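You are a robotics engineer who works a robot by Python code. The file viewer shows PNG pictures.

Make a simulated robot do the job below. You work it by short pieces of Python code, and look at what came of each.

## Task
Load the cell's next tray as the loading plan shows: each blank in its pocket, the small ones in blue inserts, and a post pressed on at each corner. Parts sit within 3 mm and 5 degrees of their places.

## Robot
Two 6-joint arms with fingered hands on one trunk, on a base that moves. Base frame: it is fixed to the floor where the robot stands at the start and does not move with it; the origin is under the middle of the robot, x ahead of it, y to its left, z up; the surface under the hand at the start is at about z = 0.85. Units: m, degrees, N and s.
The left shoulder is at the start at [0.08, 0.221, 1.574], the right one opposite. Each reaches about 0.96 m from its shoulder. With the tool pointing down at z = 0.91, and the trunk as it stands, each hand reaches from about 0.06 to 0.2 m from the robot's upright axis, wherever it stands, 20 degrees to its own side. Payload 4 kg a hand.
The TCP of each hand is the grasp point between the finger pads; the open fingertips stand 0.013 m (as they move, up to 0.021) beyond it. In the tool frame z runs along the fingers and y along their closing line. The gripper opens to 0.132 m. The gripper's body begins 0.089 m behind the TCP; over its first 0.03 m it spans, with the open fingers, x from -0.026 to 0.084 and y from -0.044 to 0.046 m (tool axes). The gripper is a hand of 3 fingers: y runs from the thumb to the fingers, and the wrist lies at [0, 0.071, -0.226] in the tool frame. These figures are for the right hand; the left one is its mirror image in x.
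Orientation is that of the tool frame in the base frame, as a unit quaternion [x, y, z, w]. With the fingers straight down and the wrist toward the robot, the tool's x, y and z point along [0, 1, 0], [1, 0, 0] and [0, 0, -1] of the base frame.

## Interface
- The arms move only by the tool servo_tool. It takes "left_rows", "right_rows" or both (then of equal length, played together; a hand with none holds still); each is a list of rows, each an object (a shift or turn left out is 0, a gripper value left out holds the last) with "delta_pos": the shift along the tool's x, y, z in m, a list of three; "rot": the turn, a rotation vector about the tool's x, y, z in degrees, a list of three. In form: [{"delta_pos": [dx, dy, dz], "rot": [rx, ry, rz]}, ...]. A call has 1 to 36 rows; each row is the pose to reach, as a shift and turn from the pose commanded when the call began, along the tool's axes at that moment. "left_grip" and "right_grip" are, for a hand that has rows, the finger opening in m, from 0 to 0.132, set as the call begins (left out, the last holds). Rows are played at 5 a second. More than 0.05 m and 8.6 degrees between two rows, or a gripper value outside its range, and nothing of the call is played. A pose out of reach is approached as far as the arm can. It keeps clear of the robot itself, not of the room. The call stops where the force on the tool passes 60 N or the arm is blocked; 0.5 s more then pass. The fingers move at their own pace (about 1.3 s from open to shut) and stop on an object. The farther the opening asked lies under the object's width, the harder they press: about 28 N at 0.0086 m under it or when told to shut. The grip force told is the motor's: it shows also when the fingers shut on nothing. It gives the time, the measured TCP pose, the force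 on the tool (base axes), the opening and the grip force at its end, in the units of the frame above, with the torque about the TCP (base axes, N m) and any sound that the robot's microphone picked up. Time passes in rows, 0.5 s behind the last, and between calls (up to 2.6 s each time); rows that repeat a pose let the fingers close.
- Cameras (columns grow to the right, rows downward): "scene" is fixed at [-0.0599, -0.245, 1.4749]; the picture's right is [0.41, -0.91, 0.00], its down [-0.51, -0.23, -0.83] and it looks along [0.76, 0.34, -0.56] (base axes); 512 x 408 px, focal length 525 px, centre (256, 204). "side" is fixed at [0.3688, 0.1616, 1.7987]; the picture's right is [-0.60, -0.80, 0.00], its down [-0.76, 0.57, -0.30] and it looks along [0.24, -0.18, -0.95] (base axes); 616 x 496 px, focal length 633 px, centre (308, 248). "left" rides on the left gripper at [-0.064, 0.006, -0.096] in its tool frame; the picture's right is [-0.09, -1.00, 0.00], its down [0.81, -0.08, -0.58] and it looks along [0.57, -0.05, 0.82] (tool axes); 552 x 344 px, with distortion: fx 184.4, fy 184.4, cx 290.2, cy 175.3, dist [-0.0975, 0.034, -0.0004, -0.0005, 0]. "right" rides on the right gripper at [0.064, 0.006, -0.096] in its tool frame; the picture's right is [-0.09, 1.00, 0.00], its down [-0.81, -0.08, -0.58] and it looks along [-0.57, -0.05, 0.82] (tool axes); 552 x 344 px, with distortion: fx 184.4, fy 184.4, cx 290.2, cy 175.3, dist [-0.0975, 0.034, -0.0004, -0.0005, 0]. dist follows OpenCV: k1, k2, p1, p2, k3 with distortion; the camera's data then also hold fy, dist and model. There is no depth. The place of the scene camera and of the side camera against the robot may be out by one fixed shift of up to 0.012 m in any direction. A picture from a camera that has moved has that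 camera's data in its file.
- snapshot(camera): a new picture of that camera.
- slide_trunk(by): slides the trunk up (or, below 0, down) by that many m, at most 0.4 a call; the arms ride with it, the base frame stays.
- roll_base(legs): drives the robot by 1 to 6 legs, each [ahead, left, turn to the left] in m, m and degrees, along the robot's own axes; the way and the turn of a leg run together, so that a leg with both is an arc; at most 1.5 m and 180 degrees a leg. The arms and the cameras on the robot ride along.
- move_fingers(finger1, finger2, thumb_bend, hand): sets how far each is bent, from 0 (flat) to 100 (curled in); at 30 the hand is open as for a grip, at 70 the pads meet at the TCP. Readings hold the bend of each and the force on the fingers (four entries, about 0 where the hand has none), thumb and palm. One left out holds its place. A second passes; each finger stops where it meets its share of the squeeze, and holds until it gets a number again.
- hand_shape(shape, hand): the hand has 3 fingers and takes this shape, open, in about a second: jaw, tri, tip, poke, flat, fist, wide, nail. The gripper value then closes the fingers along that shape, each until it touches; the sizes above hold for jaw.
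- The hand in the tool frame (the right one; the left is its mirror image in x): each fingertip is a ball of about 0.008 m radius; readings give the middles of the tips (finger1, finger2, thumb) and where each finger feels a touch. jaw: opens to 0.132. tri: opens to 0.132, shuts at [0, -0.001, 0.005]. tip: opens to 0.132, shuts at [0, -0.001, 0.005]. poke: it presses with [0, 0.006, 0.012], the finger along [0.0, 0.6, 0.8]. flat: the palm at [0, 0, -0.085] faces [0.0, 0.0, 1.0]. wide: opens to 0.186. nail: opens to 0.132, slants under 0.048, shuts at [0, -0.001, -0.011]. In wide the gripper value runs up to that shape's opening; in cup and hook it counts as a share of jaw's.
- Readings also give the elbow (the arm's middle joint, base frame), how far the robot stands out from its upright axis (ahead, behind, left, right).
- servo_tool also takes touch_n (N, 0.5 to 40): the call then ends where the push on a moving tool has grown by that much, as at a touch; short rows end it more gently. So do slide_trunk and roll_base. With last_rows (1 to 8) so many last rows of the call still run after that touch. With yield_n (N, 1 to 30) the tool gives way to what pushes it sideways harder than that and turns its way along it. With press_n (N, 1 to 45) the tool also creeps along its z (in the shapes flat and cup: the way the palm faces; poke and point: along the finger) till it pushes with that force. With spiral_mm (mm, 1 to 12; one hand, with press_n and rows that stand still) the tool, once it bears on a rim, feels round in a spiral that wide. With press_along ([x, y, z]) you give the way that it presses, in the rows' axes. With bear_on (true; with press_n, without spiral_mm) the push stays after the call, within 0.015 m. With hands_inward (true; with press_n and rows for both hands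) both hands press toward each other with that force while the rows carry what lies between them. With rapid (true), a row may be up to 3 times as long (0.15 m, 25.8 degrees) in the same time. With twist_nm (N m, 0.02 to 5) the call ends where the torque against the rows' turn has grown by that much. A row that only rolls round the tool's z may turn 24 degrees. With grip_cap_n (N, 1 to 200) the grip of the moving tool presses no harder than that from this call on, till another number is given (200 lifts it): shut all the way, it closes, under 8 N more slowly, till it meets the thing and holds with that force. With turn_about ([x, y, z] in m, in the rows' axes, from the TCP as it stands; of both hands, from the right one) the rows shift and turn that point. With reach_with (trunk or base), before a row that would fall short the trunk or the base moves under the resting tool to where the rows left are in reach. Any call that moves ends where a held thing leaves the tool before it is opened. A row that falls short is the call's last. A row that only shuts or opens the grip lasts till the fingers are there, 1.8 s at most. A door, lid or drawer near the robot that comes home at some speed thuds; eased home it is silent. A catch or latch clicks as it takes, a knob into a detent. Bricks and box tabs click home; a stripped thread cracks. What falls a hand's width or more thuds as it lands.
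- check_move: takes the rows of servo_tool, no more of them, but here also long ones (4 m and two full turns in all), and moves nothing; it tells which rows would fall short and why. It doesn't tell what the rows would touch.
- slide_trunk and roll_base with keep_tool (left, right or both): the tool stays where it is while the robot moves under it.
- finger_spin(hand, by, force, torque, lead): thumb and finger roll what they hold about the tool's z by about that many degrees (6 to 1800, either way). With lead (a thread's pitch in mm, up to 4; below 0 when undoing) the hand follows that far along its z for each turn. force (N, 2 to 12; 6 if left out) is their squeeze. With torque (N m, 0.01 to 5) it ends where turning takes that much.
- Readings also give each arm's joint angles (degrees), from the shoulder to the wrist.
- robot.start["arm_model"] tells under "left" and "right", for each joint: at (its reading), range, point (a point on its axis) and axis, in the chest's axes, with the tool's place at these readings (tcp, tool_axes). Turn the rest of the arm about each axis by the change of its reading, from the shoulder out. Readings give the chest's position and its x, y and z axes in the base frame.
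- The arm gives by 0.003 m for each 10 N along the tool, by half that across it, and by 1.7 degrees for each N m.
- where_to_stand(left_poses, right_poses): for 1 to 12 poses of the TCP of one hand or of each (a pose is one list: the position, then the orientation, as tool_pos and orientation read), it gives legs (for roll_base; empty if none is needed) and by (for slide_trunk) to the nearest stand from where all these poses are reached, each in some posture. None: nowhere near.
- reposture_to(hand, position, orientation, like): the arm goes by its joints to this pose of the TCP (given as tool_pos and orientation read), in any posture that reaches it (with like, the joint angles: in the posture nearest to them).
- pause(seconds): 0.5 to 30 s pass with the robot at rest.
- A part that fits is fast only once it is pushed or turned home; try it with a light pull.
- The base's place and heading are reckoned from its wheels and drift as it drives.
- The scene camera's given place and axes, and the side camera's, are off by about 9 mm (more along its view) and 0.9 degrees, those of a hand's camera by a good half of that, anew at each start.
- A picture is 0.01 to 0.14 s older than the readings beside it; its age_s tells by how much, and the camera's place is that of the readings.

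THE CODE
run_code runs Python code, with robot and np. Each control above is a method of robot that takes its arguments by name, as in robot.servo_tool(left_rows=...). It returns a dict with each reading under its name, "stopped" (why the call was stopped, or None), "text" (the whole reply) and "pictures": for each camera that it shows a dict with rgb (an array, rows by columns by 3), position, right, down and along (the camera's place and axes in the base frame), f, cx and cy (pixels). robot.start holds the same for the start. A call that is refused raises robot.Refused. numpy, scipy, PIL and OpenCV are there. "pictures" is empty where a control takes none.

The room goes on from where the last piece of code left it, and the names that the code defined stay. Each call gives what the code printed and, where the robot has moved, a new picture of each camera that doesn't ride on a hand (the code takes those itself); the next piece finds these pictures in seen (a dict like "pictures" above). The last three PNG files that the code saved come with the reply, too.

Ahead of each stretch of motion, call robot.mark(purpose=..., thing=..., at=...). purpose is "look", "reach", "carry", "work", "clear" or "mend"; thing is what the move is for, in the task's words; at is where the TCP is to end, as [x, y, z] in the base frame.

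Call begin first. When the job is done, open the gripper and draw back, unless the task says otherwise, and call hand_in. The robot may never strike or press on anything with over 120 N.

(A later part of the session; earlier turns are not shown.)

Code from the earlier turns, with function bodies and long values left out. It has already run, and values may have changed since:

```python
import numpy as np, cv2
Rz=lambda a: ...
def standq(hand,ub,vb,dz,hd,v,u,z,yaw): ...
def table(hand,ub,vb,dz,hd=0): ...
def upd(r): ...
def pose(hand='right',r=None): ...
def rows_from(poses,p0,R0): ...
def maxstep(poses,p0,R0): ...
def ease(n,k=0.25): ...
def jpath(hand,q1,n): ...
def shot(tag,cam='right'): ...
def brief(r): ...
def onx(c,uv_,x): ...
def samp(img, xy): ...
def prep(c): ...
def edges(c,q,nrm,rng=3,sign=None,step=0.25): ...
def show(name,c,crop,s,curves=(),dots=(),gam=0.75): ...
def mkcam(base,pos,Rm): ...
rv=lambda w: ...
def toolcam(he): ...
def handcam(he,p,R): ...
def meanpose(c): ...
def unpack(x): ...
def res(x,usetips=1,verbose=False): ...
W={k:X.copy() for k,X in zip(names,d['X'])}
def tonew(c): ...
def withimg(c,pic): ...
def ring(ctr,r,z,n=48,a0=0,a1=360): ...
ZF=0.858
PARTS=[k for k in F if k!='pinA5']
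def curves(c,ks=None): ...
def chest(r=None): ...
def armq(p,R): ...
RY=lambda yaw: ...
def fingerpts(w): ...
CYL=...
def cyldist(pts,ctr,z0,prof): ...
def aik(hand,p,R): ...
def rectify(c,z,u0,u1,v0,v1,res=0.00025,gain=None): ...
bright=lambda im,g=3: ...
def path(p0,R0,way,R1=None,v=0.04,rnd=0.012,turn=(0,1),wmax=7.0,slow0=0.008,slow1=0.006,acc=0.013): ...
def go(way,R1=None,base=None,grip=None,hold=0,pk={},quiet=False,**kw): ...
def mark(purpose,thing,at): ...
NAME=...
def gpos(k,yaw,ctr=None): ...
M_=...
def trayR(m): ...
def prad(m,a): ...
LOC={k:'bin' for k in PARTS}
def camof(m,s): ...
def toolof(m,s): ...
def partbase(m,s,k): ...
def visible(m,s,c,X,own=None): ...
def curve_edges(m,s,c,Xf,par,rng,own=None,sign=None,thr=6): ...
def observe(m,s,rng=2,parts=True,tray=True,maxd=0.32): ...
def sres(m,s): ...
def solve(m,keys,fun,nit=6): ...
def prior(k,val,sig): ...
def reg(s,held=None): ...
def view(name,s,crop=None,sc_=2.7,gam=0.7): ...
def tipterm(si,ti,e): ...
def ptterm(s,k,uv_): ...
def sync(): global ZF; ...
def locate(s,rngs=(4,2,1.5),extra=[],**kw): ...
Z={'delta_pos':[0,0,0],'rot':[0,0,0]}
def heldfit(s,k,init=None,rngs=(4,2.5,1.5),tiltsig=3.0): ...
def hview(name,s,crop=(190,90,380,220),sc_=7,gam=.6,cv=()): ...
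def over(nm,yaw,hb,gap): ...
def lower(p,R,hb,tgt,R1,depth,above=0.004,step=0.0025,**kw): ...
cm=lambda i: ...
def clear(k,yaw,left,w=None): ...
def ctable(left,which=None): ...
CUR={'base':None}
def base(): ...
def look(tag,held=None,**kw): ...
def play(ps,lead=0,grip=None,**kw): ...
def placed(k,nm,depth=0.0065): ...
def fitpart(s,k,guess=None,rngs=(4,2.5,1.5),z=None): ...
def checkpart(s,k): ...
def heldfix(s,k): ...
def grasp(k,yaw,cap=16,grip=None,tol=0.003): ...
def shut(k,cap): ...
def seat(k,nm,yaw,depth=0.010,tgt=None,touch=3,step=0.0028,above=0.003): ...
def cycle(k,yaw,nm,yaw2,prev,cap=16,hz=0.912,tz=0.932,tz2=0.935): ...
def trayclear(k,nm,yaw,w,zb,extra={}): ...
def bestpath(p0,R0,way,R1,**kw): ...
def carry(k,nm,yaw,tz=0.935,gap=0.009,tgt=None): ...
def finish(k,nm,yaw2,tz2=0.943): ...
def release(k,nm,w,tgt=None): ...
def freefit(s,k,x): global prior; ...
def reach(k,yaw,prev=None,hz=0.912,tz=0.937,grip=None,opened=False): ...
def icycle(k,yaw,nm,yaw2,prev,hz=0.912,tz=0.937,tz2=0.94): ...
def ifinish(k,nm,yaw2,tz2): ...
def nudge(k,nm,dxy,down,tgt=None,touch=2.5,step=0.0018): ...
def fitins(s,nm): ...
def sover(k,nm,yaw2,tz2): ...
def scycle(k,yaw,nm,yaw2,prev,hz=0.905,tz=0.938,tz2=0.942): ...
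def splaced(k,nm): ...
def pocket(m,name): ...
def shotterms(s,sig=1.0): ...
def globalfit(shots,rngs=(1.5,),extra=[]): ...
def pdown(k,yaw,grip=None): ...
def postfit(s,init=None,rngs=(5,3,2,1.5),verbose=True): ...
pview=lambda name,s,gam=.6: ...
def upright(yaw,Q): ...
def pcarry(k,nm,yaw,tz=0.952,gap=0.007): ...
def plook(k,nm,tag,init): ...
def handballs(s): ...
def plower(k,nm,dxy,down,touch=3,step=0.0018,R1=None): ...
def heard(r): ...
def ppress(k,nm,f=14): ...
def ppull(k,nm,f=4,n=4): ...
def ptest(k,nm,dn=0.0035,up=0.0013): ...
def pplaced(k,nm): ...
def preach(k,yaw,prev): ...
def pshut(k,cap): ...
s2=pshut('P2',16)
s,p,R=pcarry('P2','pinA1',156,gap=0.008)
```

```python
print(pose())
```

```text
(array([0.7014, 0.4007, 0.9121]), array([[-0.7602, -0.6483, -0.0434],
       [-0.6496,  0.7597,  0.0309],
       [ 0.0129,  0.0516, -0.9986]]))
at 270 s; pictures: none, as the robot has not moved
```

```python
mark('carry',NAME['P'],pose()[0]+[0.0017,0.0001,-0.0135])
s,p,R=plower('P2','pinA1',[0.0017,0.0001],0.0172)
pview('b.png',s,.5)
```

```text
rows 10 margin 23 t 272.2 stop stopped in row 10 (right hand): the force on the tool changed by as much as was asked; the commanded pose now lies on the row's line, as far along as the tool got p [0.7042 0.4017 0.8991] F [-0.5, -1.1, -0.7] M [-0.02, -0.01, 0.04] w 0.0095 gf 15.3 ff [9.3, 8.4, 0.1, 0.0, 13.6, 0.0]
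   heard: snap
  loc on pinA1 245 med 0.32 dp [-0.5 -0.5  0.1] [ 0.04 -0.   -0.01] sig [0.18 0.14 0.32]
  post top [ 0.   3.3 -7.7] tilt [3.1 1.2] +- [0.4 0.5] bottom [ 0.9  1.2 30.4] med 0.26 [48, 12, 14, 4]
  bottom - pin foot [-0.  -0.4  0.8] lean [1.5 1.2] top [ 0.9  0.4 38.9]
at 272 s; pictures: scene, side, b.png
```

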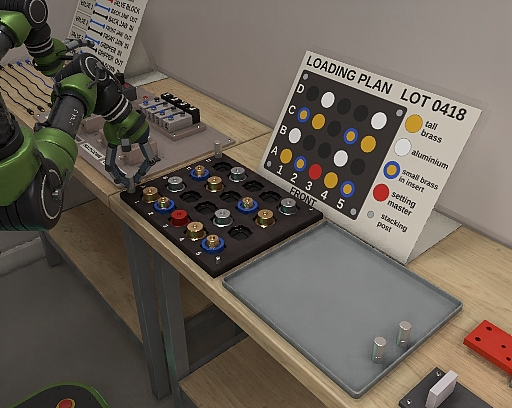

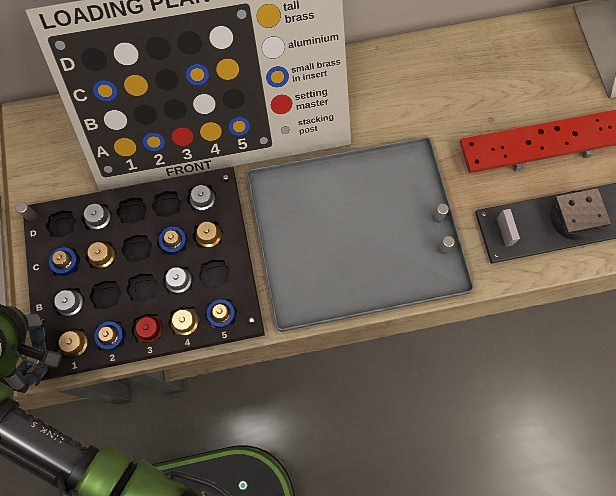

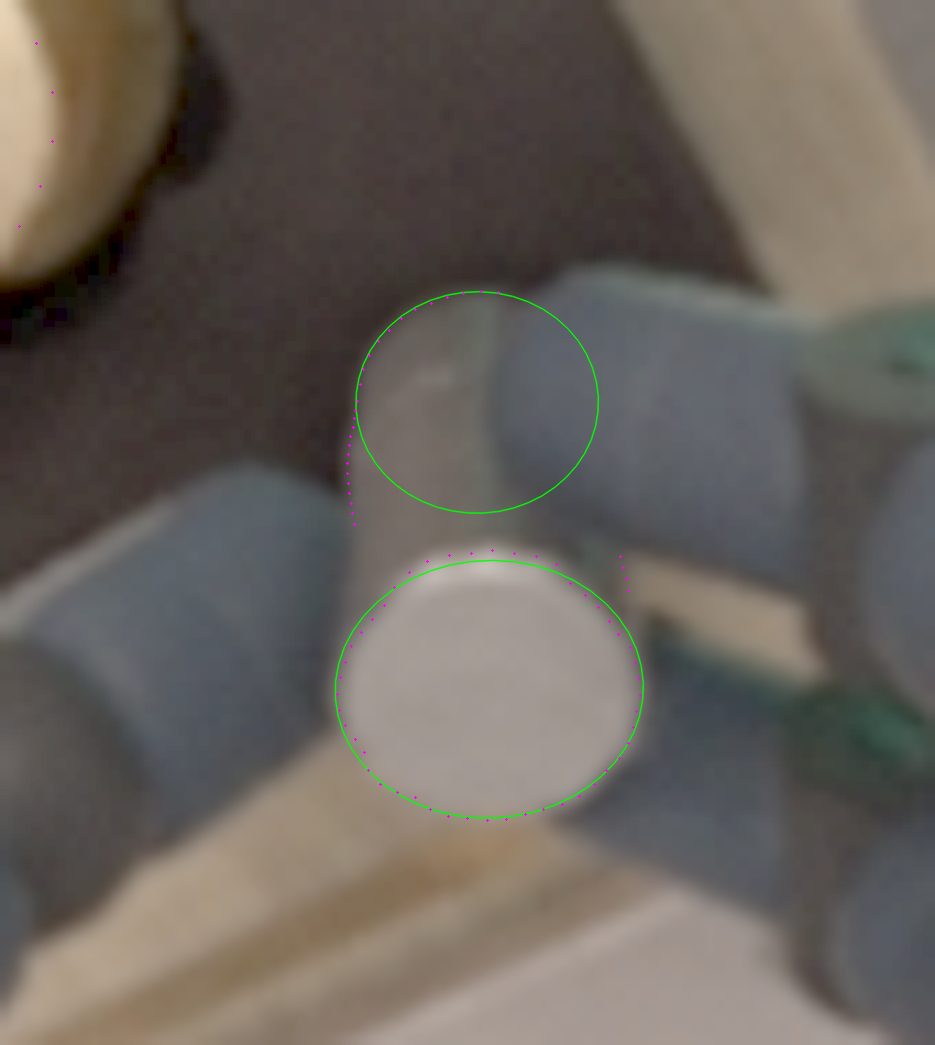

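```python
s,p,R=ptest('P2','pinA1')
```

```text
rows 10 margin 24 t 274.4 stop None p [0.7038 0.4019 0.8992] F [-0.3, -1.7, -3.4] M [-0.07, -0.07, 0.05] w 0.0094 gf 15.6 ff [9.9, 8.3, 0.0, 0.0, 14.8, 0.0]
  mean [0.18, -2.25, -2.93]
  loc pulled pinA1 252 med 0.32 dp [-0.4 -0.5  0.2] [ 0.03 -0.01  0.03] sig [0.18 0.15 0.32]
  post top [ 0.6  3.  -7.9] tilt [3.1 0.4] +- [0.4 0.4] bottom [ 0.9  0.9 30.2] med 0.24 [48, 12, 13, 4]
  bottom - pin foot [-0.2 -0.4  1.2] lean [0.8 0.7] top [ 0.4  0.1 39.3]
at 274 s; pictures: scene, side
```

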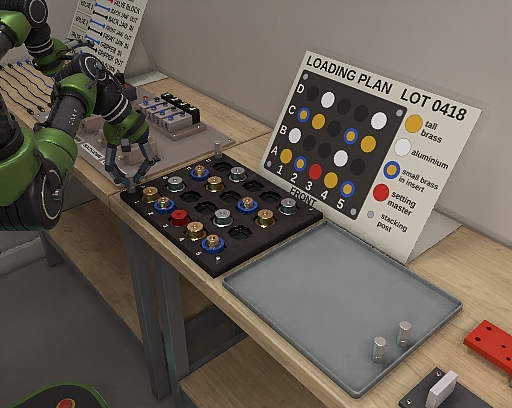

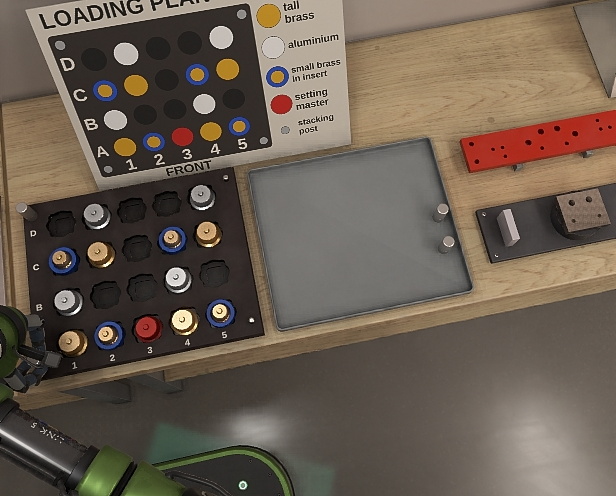

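```python
left=[j for j in PARTS if LOC[j]=='bin']; print(left)
for k in left:
    for yaw in (90,100,110,120,130):
        g=gpos(k,yaw)
        print(k,yaw,g.round(4),clear(k,yaw,left),[round(float(armq(np.r_[g[:2],z],RY(yaw))[1] if isinstance(armq(np.r_[g[:2],z],RY(yaw)),tuple) else armq(np.r_[g[:2],z],RY(yaw))),1) for z in (g[2],0.952)])
for nm in ('pinD5','pinA5'):
    t=pocket(M_,nm)
    for yaw in (80,90,100,110,120,130):
        print(nm,yaw,[armq(np.r_[t[:2],z],RY(yaw)) for z in (0.899,0.952)])
```

```text
['P3', 'P4']
P3 90 [ 0.5272 -0.2188  0.887 ] (np.float64(10.014257923896576), 'wall', np.float64(34.32897036157823)) [42.5, 33.7]
P3 100 [ 0.5276 -0.2189  0.887 ] (np.float64(9.933911546492498), 'wall', np.float64(38.06081732489071)) [43.1, 37.7]
P3 110 [ 0.528 -0.219  0.887] (np.float64(9.734499080038535), 'wall', np.float64(27.80334273235289)) [32.1, 27.5]
P3 120 [ 0.5284 -0.219   0.887 ] (np.float64(9.538759547183886), 'wall', np.float64(16.834680844340568)) [20.0, 16.6]
P3 130 [ 0.5287 -0.2189  0.887 ] (np.float64(7.756954947345381), 'P4', np.float64(5.244819690979654)) [7.0, 5.1]
P4 90 [ 0.4815 -0.1913  0.887 ] (np.float64(9.500000000000023), 'wall', np.float64(33.152008193329365)) [41.4, 32.5]
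P4 100 [ 0.4819 -0.1915  0.887 ] (np.float64(9.500000000000023), 'wall', np.float64(32.74176912845776)) [38.5, 32.1]
P4 110 [ 0.4822 -0.1915  0.887 ] (np.float64(9.500000000000023), 'wall', np.float64(23.605239316659265)) [27.4, 23.3]
P4 120 [ 0.4826 -0.1915  0.887 ] (np.float64(9.564043793078588), 'wall', np.float64(12.656272417760789)) [15.3, 12.5]
P4 130 [ 0.483  -0.1915  0.887 ] (np.float64(9.9116695397777), 'wall', np.float64(1.1462229935123673)) [2.4, 1.1]
pinD5 80 [(array([ -3.3131,  31.6   ,   0.    ,  58.4057, -39.3196, -99.0469, -78.9939]), np.float64(15.953117861379695)), (array([  -3.3105,   31.2551,    0.    ,   67.8178,  -40.6164, -106.0008,  -84.9589]), np.float64(8.99920636850834))]
pinD5 90 [(array([ -3.5148,  29.143 ,   0.    ,  62.4545, -40.1794, -93.9893, -87.5921]), np.float64(21.010722165717397)), (array([  -3.5122,   29.0726,    0.    ,   71.4029,  -40.9268, -100.7389,  -93.4108]), np.float64(14.261096379362968))]
pinD5 100 [(array([ -3.5016,  26.7857,   0.    ,  66.2461, -39.9887, -88.6271, -96.1648]), np.float64(26.37291615559556)), (array([  -3.4989,   26.9436,    0.    ,   74.8296,  -40.1826,  -95.3187, -101.7959]), np.float64(19.681320897506623))]
pinD5 110 [(array([  -3.2593,   24.5705,    0.    ,   69.7251,  -38.7202,  -83.1048, -104.885 ]), np.float64(31.895151377741243)), (array([  -3.2564,   24.9174,    0.    ,   78.0251,  -38.3882,  -89.8701, -110.2834]), np.float64(25.12988355026326))]
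pinD5 120 [(array([  -2.7802,   22.5411,    0.    ,   72.8404,  -36.3272,  -77.5869, -113.9492]), np.float64(37.413080675273264)), (array([  -2.7772,   23.0427,    0.    ,   80.9233,  -35.5328,  -84.541 , -119.0478]), np.float64(30.4589720479144))]
pinD5 130 [(array([  -2.0659,   20.7417,    0.    ,   75.5439,  -32.744 ,  -72.2686, -123.5675]), np.float64(42.73141413401298)), (array([  -2.0627,   21.3678,    0.    ,   83.4639,  -31.5965,  -79.5052, -128.2591]), np.float64(35.49480342170827))]
pinA5 80 [(array([  -6.2077,   -6.5869,    0.    ,  109.4363,  -41.2758, -110.7171,  -85.3018]), np.float64(4.282930499595068)), (array([  -6.2041,   -5.0343,    0.    ,  116.884 ,  -43.9999, -117.3439,  -91.9765]), np.float64(-2.3438894403950314))]
pinA5 90 [(array([  -6.6626,   -8.4193,    0.    ,  111.2047,  -41.3822, -104.5086,  -92.5873]), np.float64(10.491402515150384)), (array([  -6.659 ,   -6.8617,    0.    ,  118.7019,  -43.3518, -111.2037,  -98.9973]), np.float64(3.796330135988825))]
pinA5 100 [(array([ -6.7633, -10.3027,   0.    , 112.9548, -40.6553, -98.0566, -99.924 ]), np.float64(14.045152263304217)), (array([  -6.7596,   -8.7484,    0.    ,  120.5091,  -41.8777, -104.9073, -106.0537]), np.float64(6.49085690307524))]
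pinA5 110 [(array([  -6.4637,  -12.1833,    0.    ,  114.6345,  -39.0618,  -91.4446, -107.535 ]), np.float64(12.36552046200346)), (array([  -6.4597,  -10.6414,    0.    ,  122.2515,  -39.5686,  -98.5343, -113.3594]), np.float64(4.748472403288218))]
pinA5 120 [(array([  -5.7241,  -13.9992,    0.    ,  116.1922,  -36.5139,  -84.7957, -115.669 ]), np.float64(10.80776254041902)), (array([  -5.7196,  -12.4783,    0.    ,  123.8748,  -36.369 ,  -92.2026, -121.1374]), np.float64(3.1252364678495326))]
pinA5 130 [(array([  -4.519 ,  -15.6813,    0.    ,  117.5791,  -32.8683,  -78.2981, -124.6045]), np.float64(9.420871550329466)), (array([  -4.514 ,  -14.1881,    0.    ,  125.3261,  -32.1838,  -86.0913, -129.6195]), np.float64(1.6738766138743983))]
at 274 s; pictures: none, as the robot has not moved
```

```python
preach('P3',105,('P2','pinA1'))
```

```text
(np.float64(9.843253718000076), 'wall', np.float64(33.02114583524312))
t 275.8 stop None p [0.7029 0.401  0.902 ] F [1.2, -1.4, -0.1] M [0.01, 0.01, -0.01] w 0.0245 gf 0.1 ff [0.0, 0.0, 0.0, 0.0, 0.0, 0.1]
  loc let go pinA1 251 med 0.31 dp [ 0.   0.4 -0.5] [0.08 0.04 0.04] sig [0.17 0.14 0.33]
  post top [ 1.6  3.3 -7.6] tilt [3.  0.2] +- [0.3 0.3] bottom [ 1.7  1.3 30.4] med 0.17 [48, 20, 26, 13]
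  RESTS [-0.8 -0.5  2.5] lean [0.7 0.4]
rows 20 margin 10 t 281.2 stop None p [ 0.5282 -0.2202  0.918 ] F [-0.4, 0.5, 0.2] M [0.01, -0.01, 0.08] w 0.0232 gf 0.0 ff [0.0, 0.0, 0.0, 0.1, 0.1, 0.1]
  loc hover P3 56 med 0.31 dp [0.6 0.8 0.3] [ 0.01 -0.   -0.02] sig [0.18 0.18 0.52]
  arrival error [ 1.  -0.2  3.6] [ 0.09 -0.01  0.14]
  fit P3 moved [-0. -0.] 25 med 0.29
at 281 s; pictures: scene, side, c.png, a.png
```

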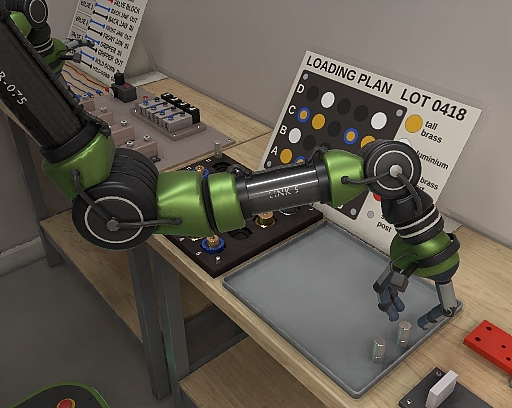

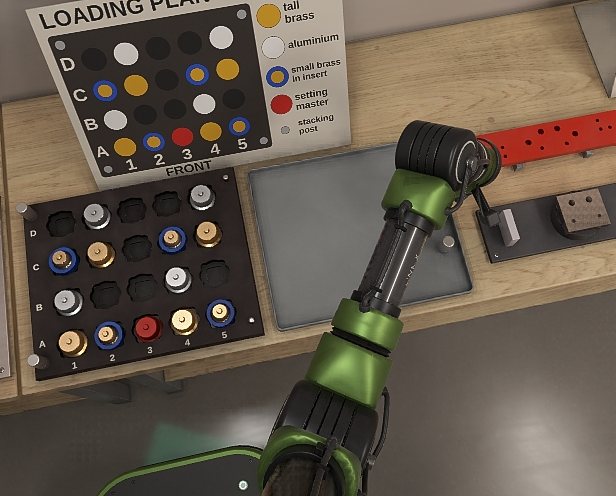

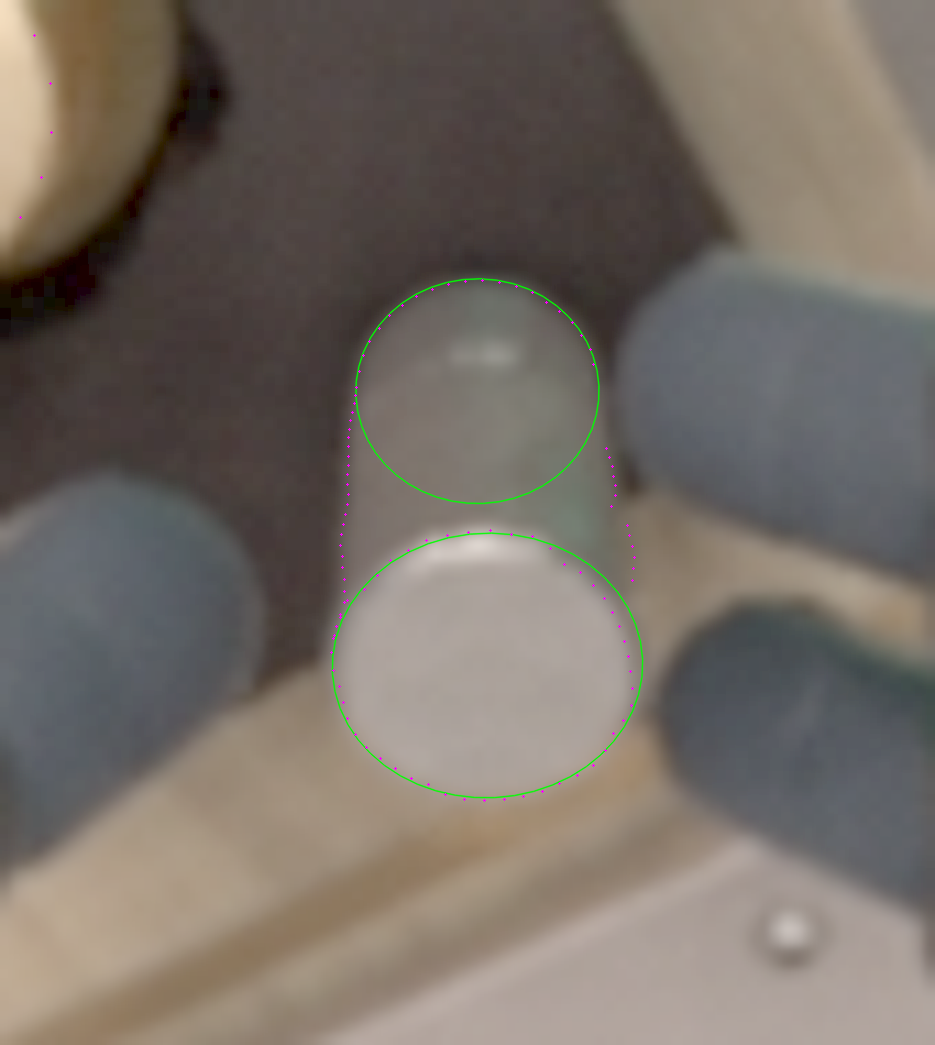

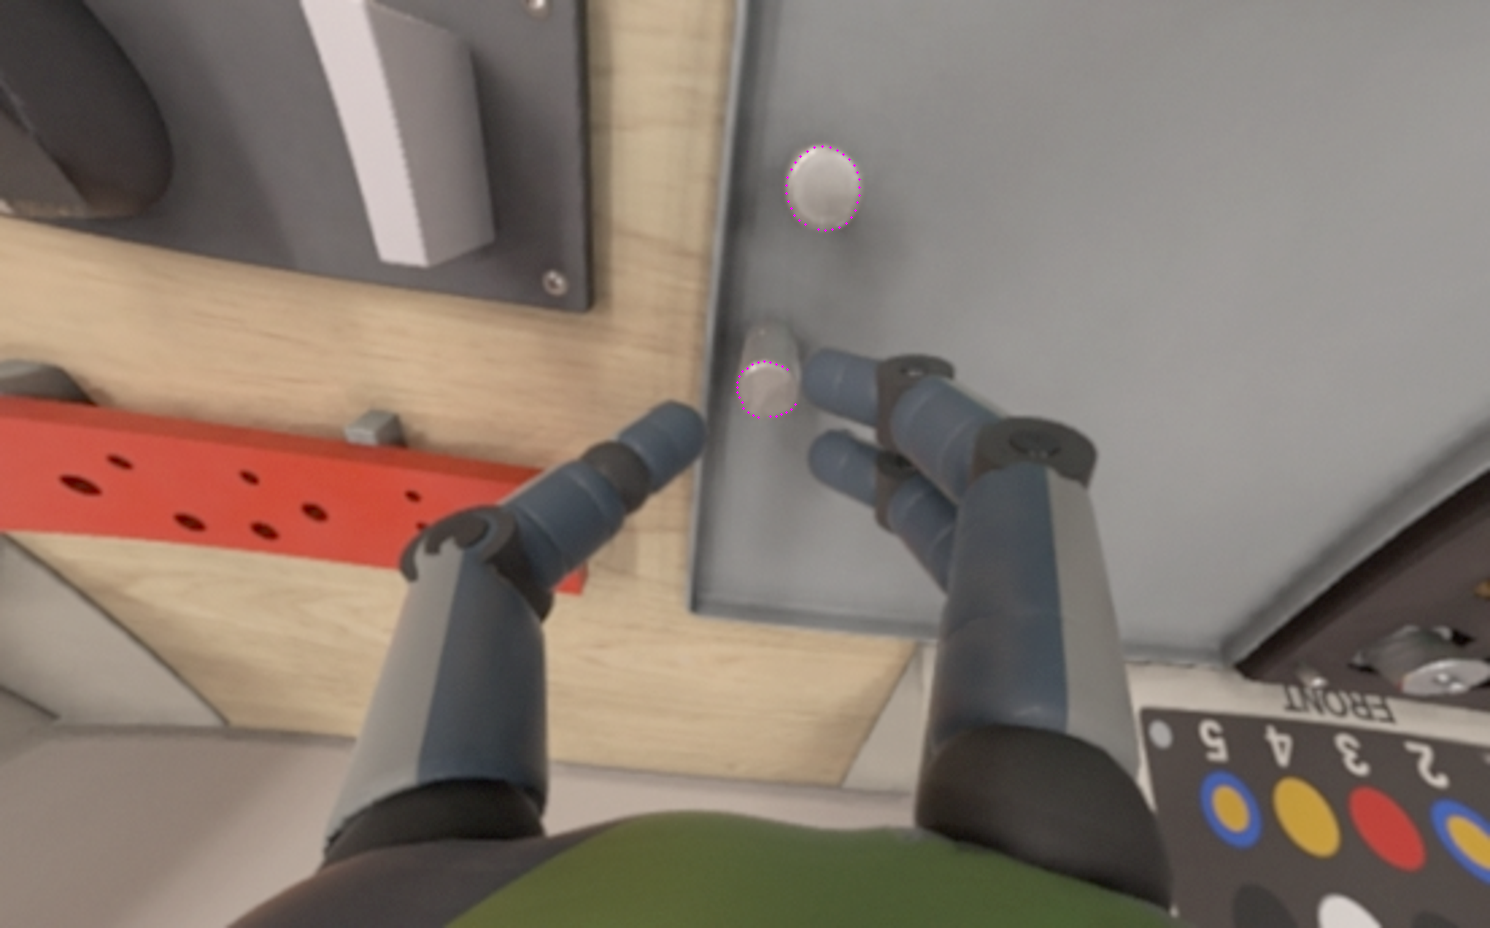

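```python
s=pdown('P3',105)
s2=pshut('P3',16)
pview('a.png',s2,.5)
```

```text
rows 5 margin 36 t 282.7 stop None p [ 0.5279 -0.2189  0.8847] F [0.3, -0.8, -0.2] M [-0.01, -0.02, -0.04] w 0.0232 gf 0.1 ff [0.0, 0.1, 0.0, 0.1, 0.0, 0.1]
  loc at P3 58 med 0.16 dp [0.2 0.7 0.2] [-0.    0.   -0.01] sig [0.16 0.14 0.36]
  arrival error [-0.2  0.6 -1.7] [0.08 0.02 0.17]
  fit P3 moved [ 0. -0.] 28 med 0.12
  part in tool [-0.3  1.6 29.3]
t 284.1 stop None p [ 0.5279 -0.2188  0.8843] F [-0.6, -0.2, 0.0] M [0.04, -0.02, -0.02] w 0.0083 gf 11.4 ff [5.5, 6.3, 0.1, 0.0, 11.8, 0.1]
  tips [ 12.2  13.2   4.7 -11.8  12.8   5.   -0.2 -11.4   3.9]
  post top [-0.4  4.5 -9.7] tilt [4.9 0.4] +- [0.4 0.5] bottom [-0.2  1.3 28.3] med 0.21 [48, 13, 9, 5]
at 284 s; pictures: scene, side, a.png
```

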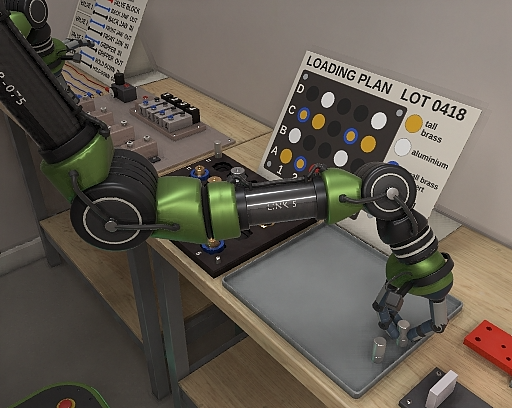

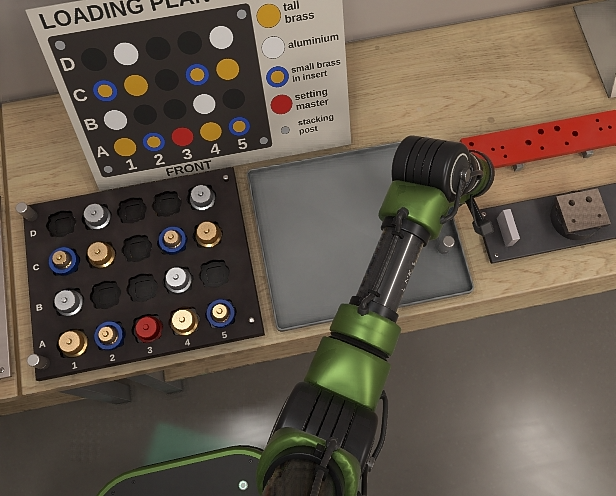

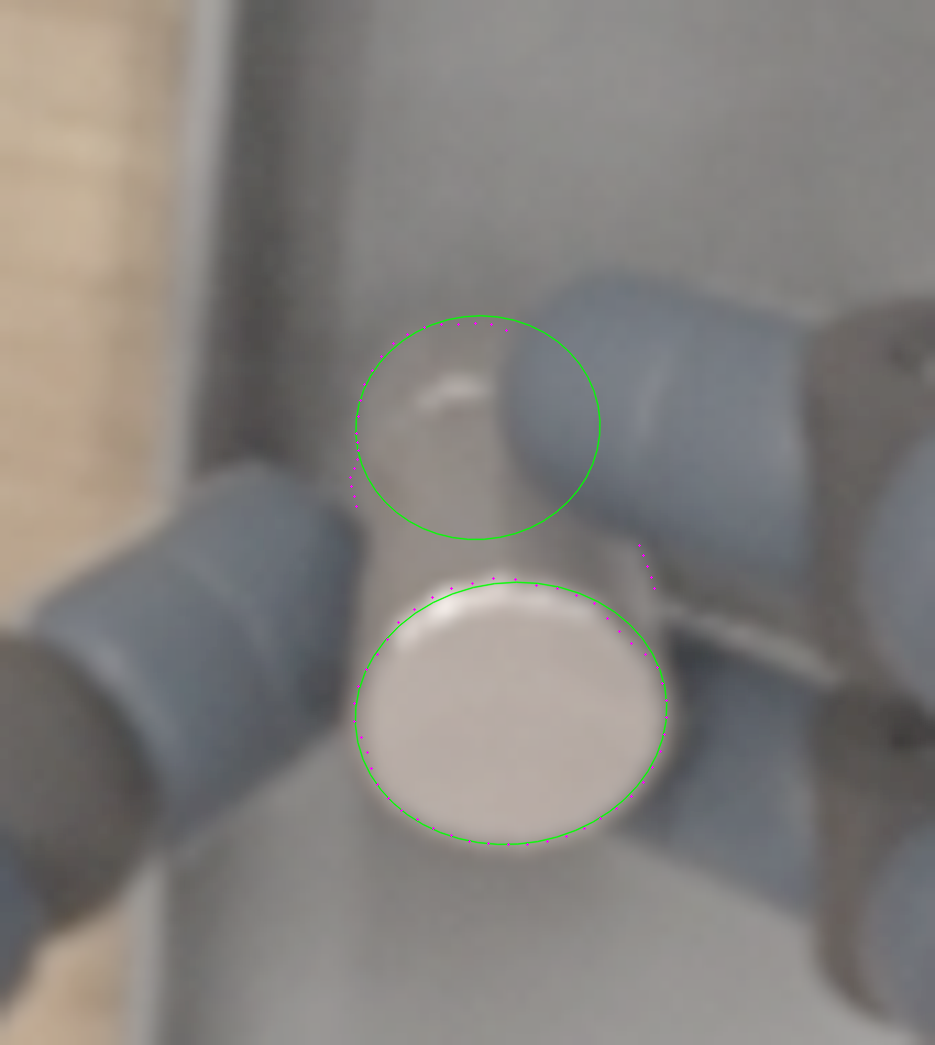

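```python
s,p,R=pcarry('P3','pinD5',120,tz=0.950,gap=0.009)
pview('a.png',s,.5)
```

```text
rows 14 margin 30 t 288.2 stop None p [0.7823 0.014  0.915 ] F [0.3, 0.7, -0.9] M [0.02, -0.01, -0.03] w 0.0078 gf 11.2 ff [5.5, 6.4, 0.1, 0.0, 10.9, 0.0]
  loc over pinD5 221 med 0.30 dp [-0.7  0.8  0. ] [-0.05  0.05  0.03] sig [0.21 0.24 0.39]
  arrival error [ 1.3 -0.9 -1.8] [-0.43  0.03 -0.18]
  post top [-0.1  4.  -9.9] tilt [3.2 1.6] +- [0.4 0.4] bottom [ 1.   1.9 28.1] med 0.19 [46, 12, 11, 5]
  bottom - pin foot [ 0.1 -0.6 18.7] lean [ 1.4 -1.2] top [ 1.1 -1.4 56.8]
at 288 s; pictures: scene, side, a.png
```

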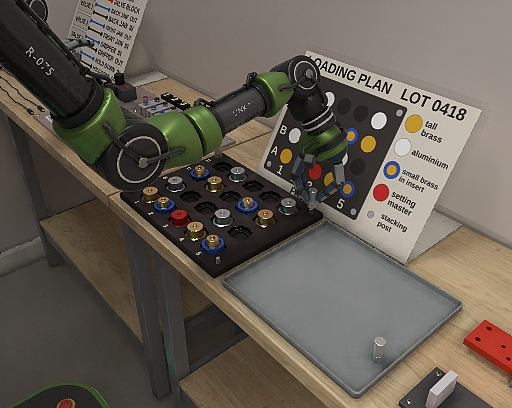

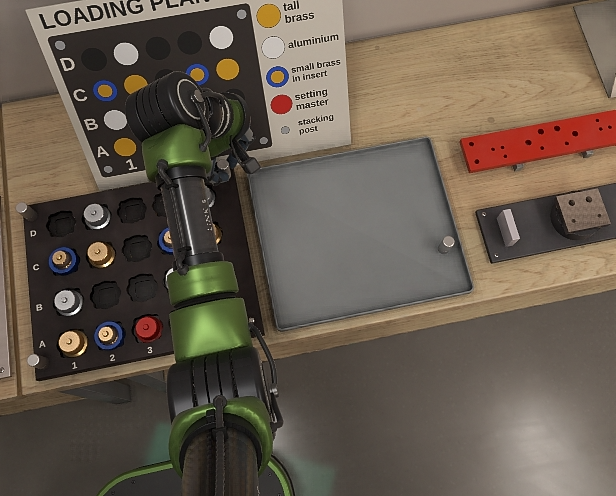

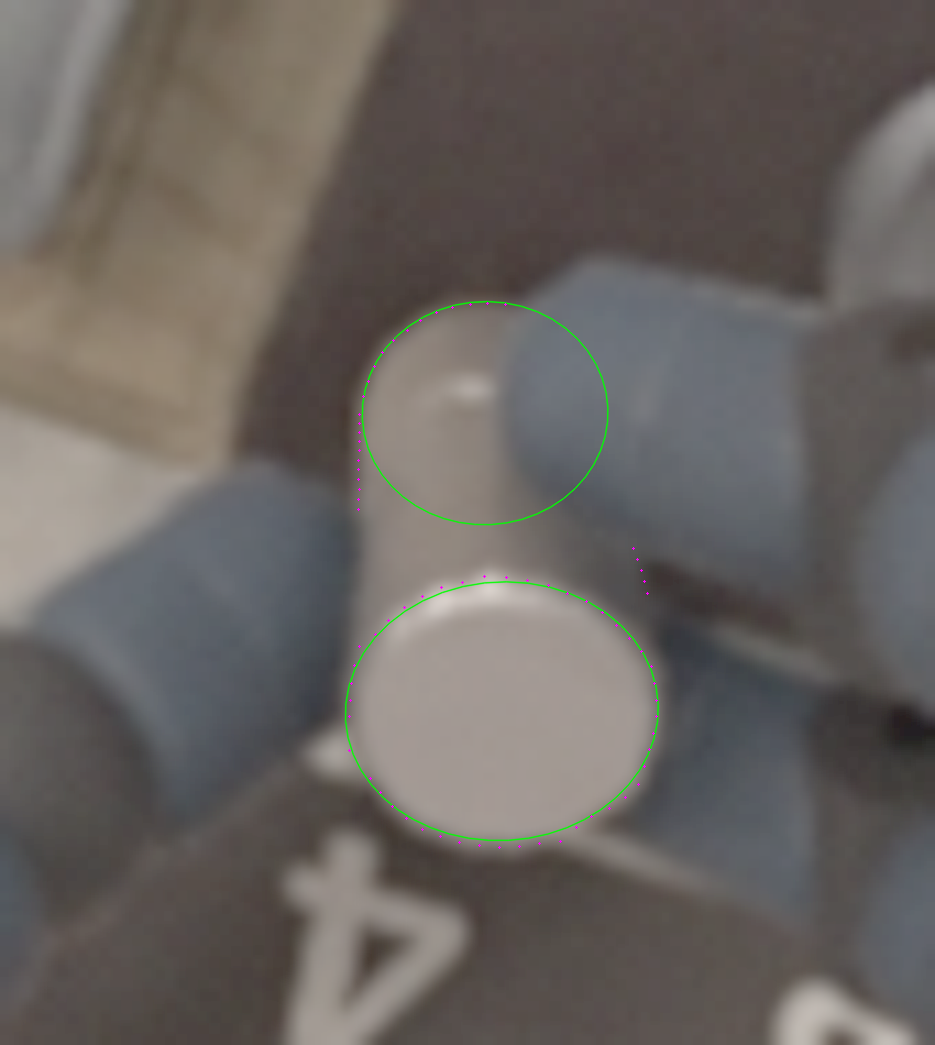

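```python
s,p,R=plower('P3','pinD5',[-0.0004,0.0006],0.0222)
pview('a.png',s,.5)
```

```text
rows 13 margin 35 t 291.2 stop stopped in row 13 (right hand): the force on the tool changed by as much as was asked; the commanded pose now lies on the row's line, as far along as the tool got p [0.7805 0.016  0.8975] F [2.1, 2.5, -0.6] M [0.0, 0.01, -0.01] w 0.0072 gf 16.4 ff [8.9, 10.9, 0.0, 0.0, 15.1, 0.1]
   heard: snap
  loc on pinD5 171 med 0.30 dp [-0.6  0.9  0. ] [-0.02  0.02  0.02] sig [0.21 0.27 0.41]
  post top [ 0.   4.3 -9.7] tilt [3.6 0.4] +- [0.4 0.4] bottom [ 0.3  1.9 28.4] med 0.21 [48, 11, 10, 6]
  bottom - pin foot [0.  0.4 0.8] lean [ 0.2 -1. ] top [ 0.2 -0.3 38.9]
at 291 s; pictures: scene, side, a.png
```

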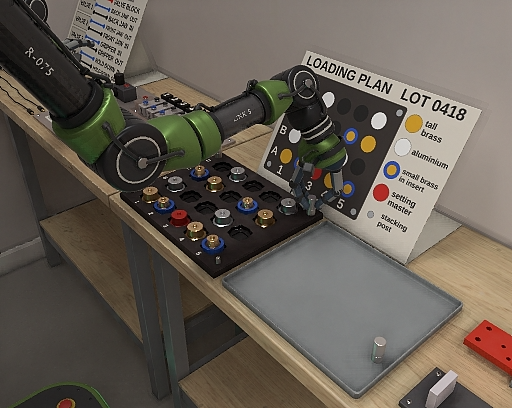

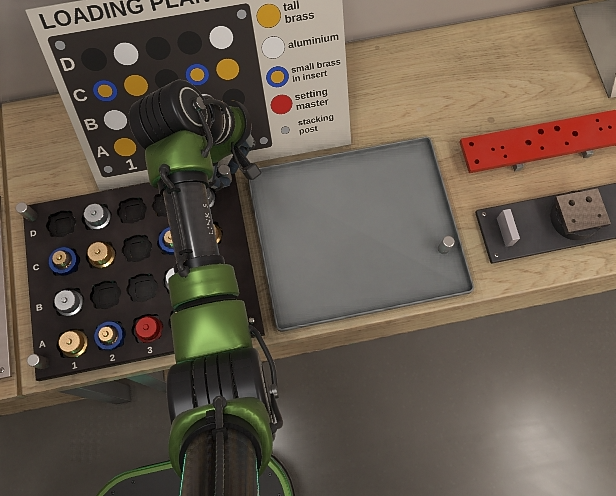

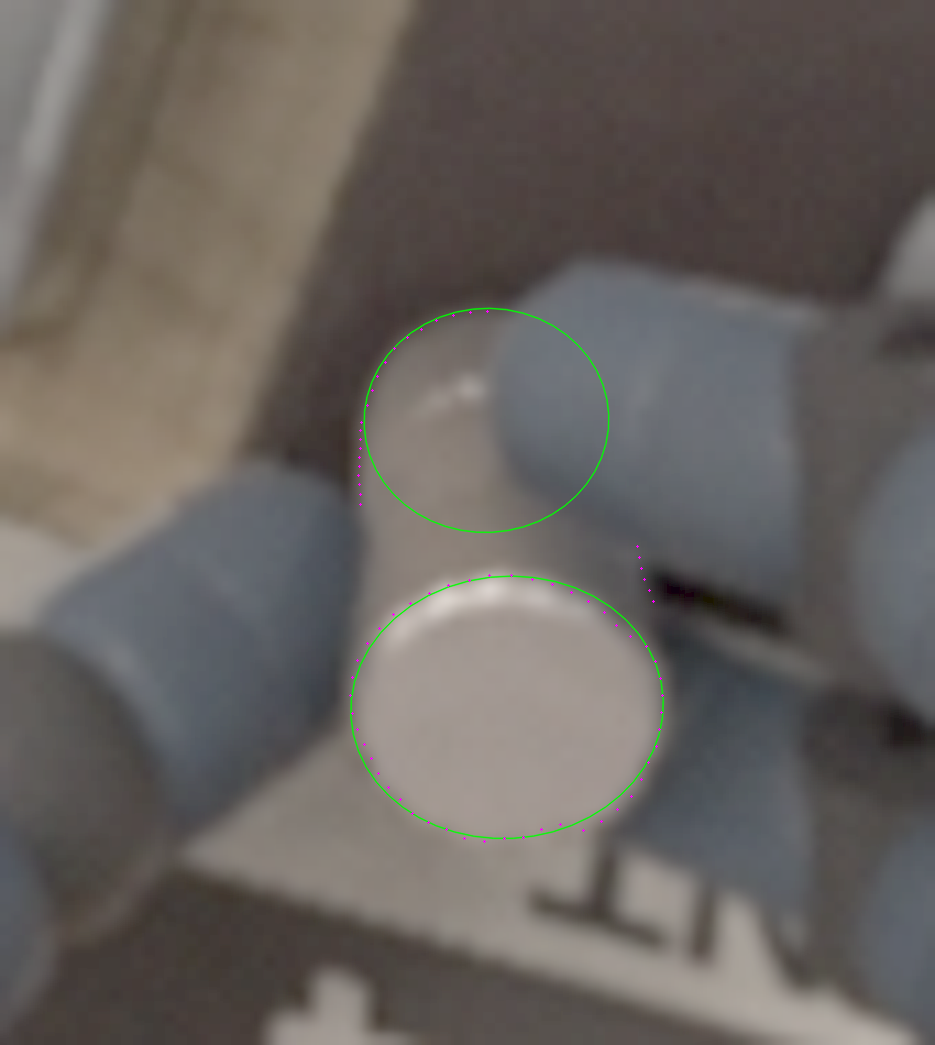

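```python
s,p,R=ptest('P3','pinD5')
```

```text
rows 10 margin 37 t 293.3 stop None p [0.7804 0.016  0.8977] F [3.9, 2.6, -3.0] M [-0.04, -0.04, 0.02] w 0.0073 gf 16.2 ff [8.2, 11.5, 0.1, 0.0, 14.2, 0.0]
  mean [3.12, 2.4, -3.41]
  loc pulled pinD5 171 med 0.27 dp [-0.7  0.9  0. ] [-0.    0.03  0.02] sig [0.2  0.27 0.41]
  post top [-0.   4.2 -9.7] tilt [3.5 0.4] +- [0.4 0.4] bottom [ 0.2  1.9 28.3] med 0.23 [48, 11, 10, 6]
  bottom - pin foot [-0.1  0.4  1. ] lean [ 0.2 -1.2] top [ 0.  -0.3 39.1]
at 293 s; pictures: scene, side
```

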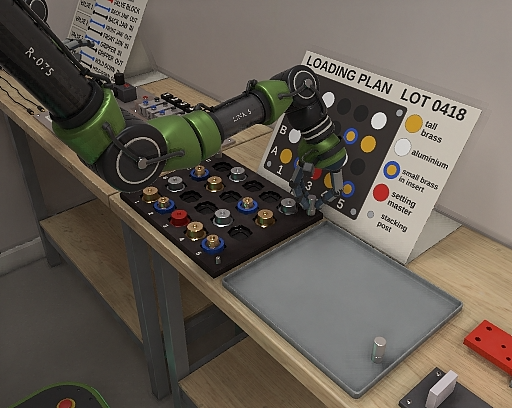

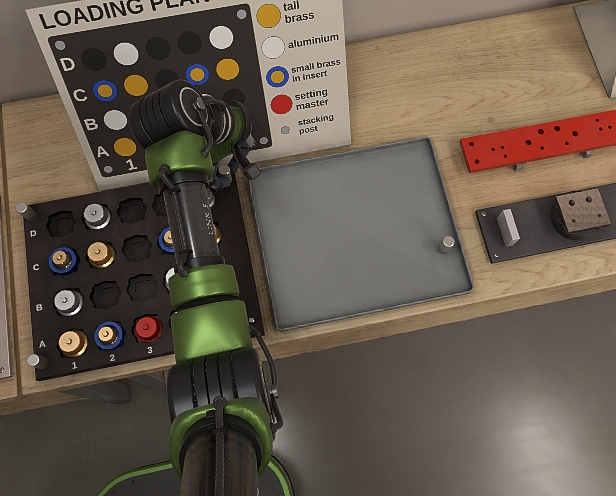

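```python
p,R=base()
def trayclear(p,R,w):
    f=fingerpts(w); pts=np.c_[f[:,:3]@R.T+p,f[:,3]]; out={}
    for j in PARTS:
        if j[0]!='P' and LOC[j] not in('bin','hand'):
            c=pocket(M_,LOC[j]); 
            try: out[j+LOC[j]]=round(1000*cyldist(pts,c,c[2]-0.007+(0.003 if j[0]=='S' else 0),CYL[j[0]]),1)
            except Exception as e: out[j]=str(e)
    return dict(sorted(out.items(),key=lambda kv:kv[1] if not isinstance(kv[1],str) else 999)[:3])
c=trayclear(p,R,0.026); print(c, pocket(M_,'D5'), CYL)
t=pocket(M_,'pinA5'); print('A5',trayclear(t+[0,-0.002,0.029],RY(100),0.026))
assert min(c.values())>2
preach('P4',100,('P3','pinD5'))
```

```text
{'L3D5': np.float64(12.7), 'T2C5': np.float64(46.0), 'I3C4': np.float64(75.4)} [0.7792 0.0697 0.8683] {'T': [(0.0201, 0, 0.005), (0.0152, 0, 0.0218), (0.0035, 0, 0.025)], 'S': [(0.014, 0, 0.005), (0.0105, 0, 0.0185), (0.003, 0, 0.0215)], 'I': [(0.02065, 0, 0.015)], 'P': [(0.0088, 0, 0.038)], 'L': [(0.0201, 0, 0.005), (0.0152, 0, 0.0218), (0.0035, 0, 0.025)], 'M': [(0.0201, 0, 0.005), (0.0152, 0, 0.0218), (0.0035, 0, 0.025)]}
A5 {'I1A5': np.float64(9.0), 'S4A5': np.float64(10.1), 'T1A4': np.float64(46.1)}
(np.float64(9.500000000000023), 'wall', np.float64(32.26092222730509))
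t 295.6 stop None p [0.78   0.0163 0.8979] F [0.9, -0.2, -0.3] M [-0.01, 0.01, 0.0] w 0.0238 gf 0.2 ff [0.0, 0.0, 0.1, 0.0, 0.0, 0.1]
  loc let go pinD5 167 med 0.28 dp [-0.4  0.2  0. ] [-0.01  0.01 -0.03] sig [0.21 0.27 0.41]
  post top [-0.7  5.1 -9.6] tilt [5.1 1.3] +- [0.3 0.4] bottom [ 0.2  1.7 28.3] med 0.25 [41, 19, 26, 15]
  RESTS [-0.2  0.3  1.4] lean [0.9 0.6]
rows 13 margin 30 t 299.3 stop None p [ 0.4813 -0.1921  0.9163] F [0.7, -0.1, -0.1] M [0.02, 0.01, 0.03] w 0.0233 gf 0.0 ff [0.0, 0.0, 0.1, 0.0, 0.0, 0.0]
  loc hover P4 25 med 0.17 dp [ 0.3 -0.4  0.3] [-0. -0. -0.] sig [0.37 0.32 0.7 ]
  arrival error [-0.9 -0.7  1.2] [ 0.21 -0.04 -0.29]
  fit P4 moved [-0.   0.1] 25 med 0.19
at 299 s; pictures: scene, side, c.png, a.png
```

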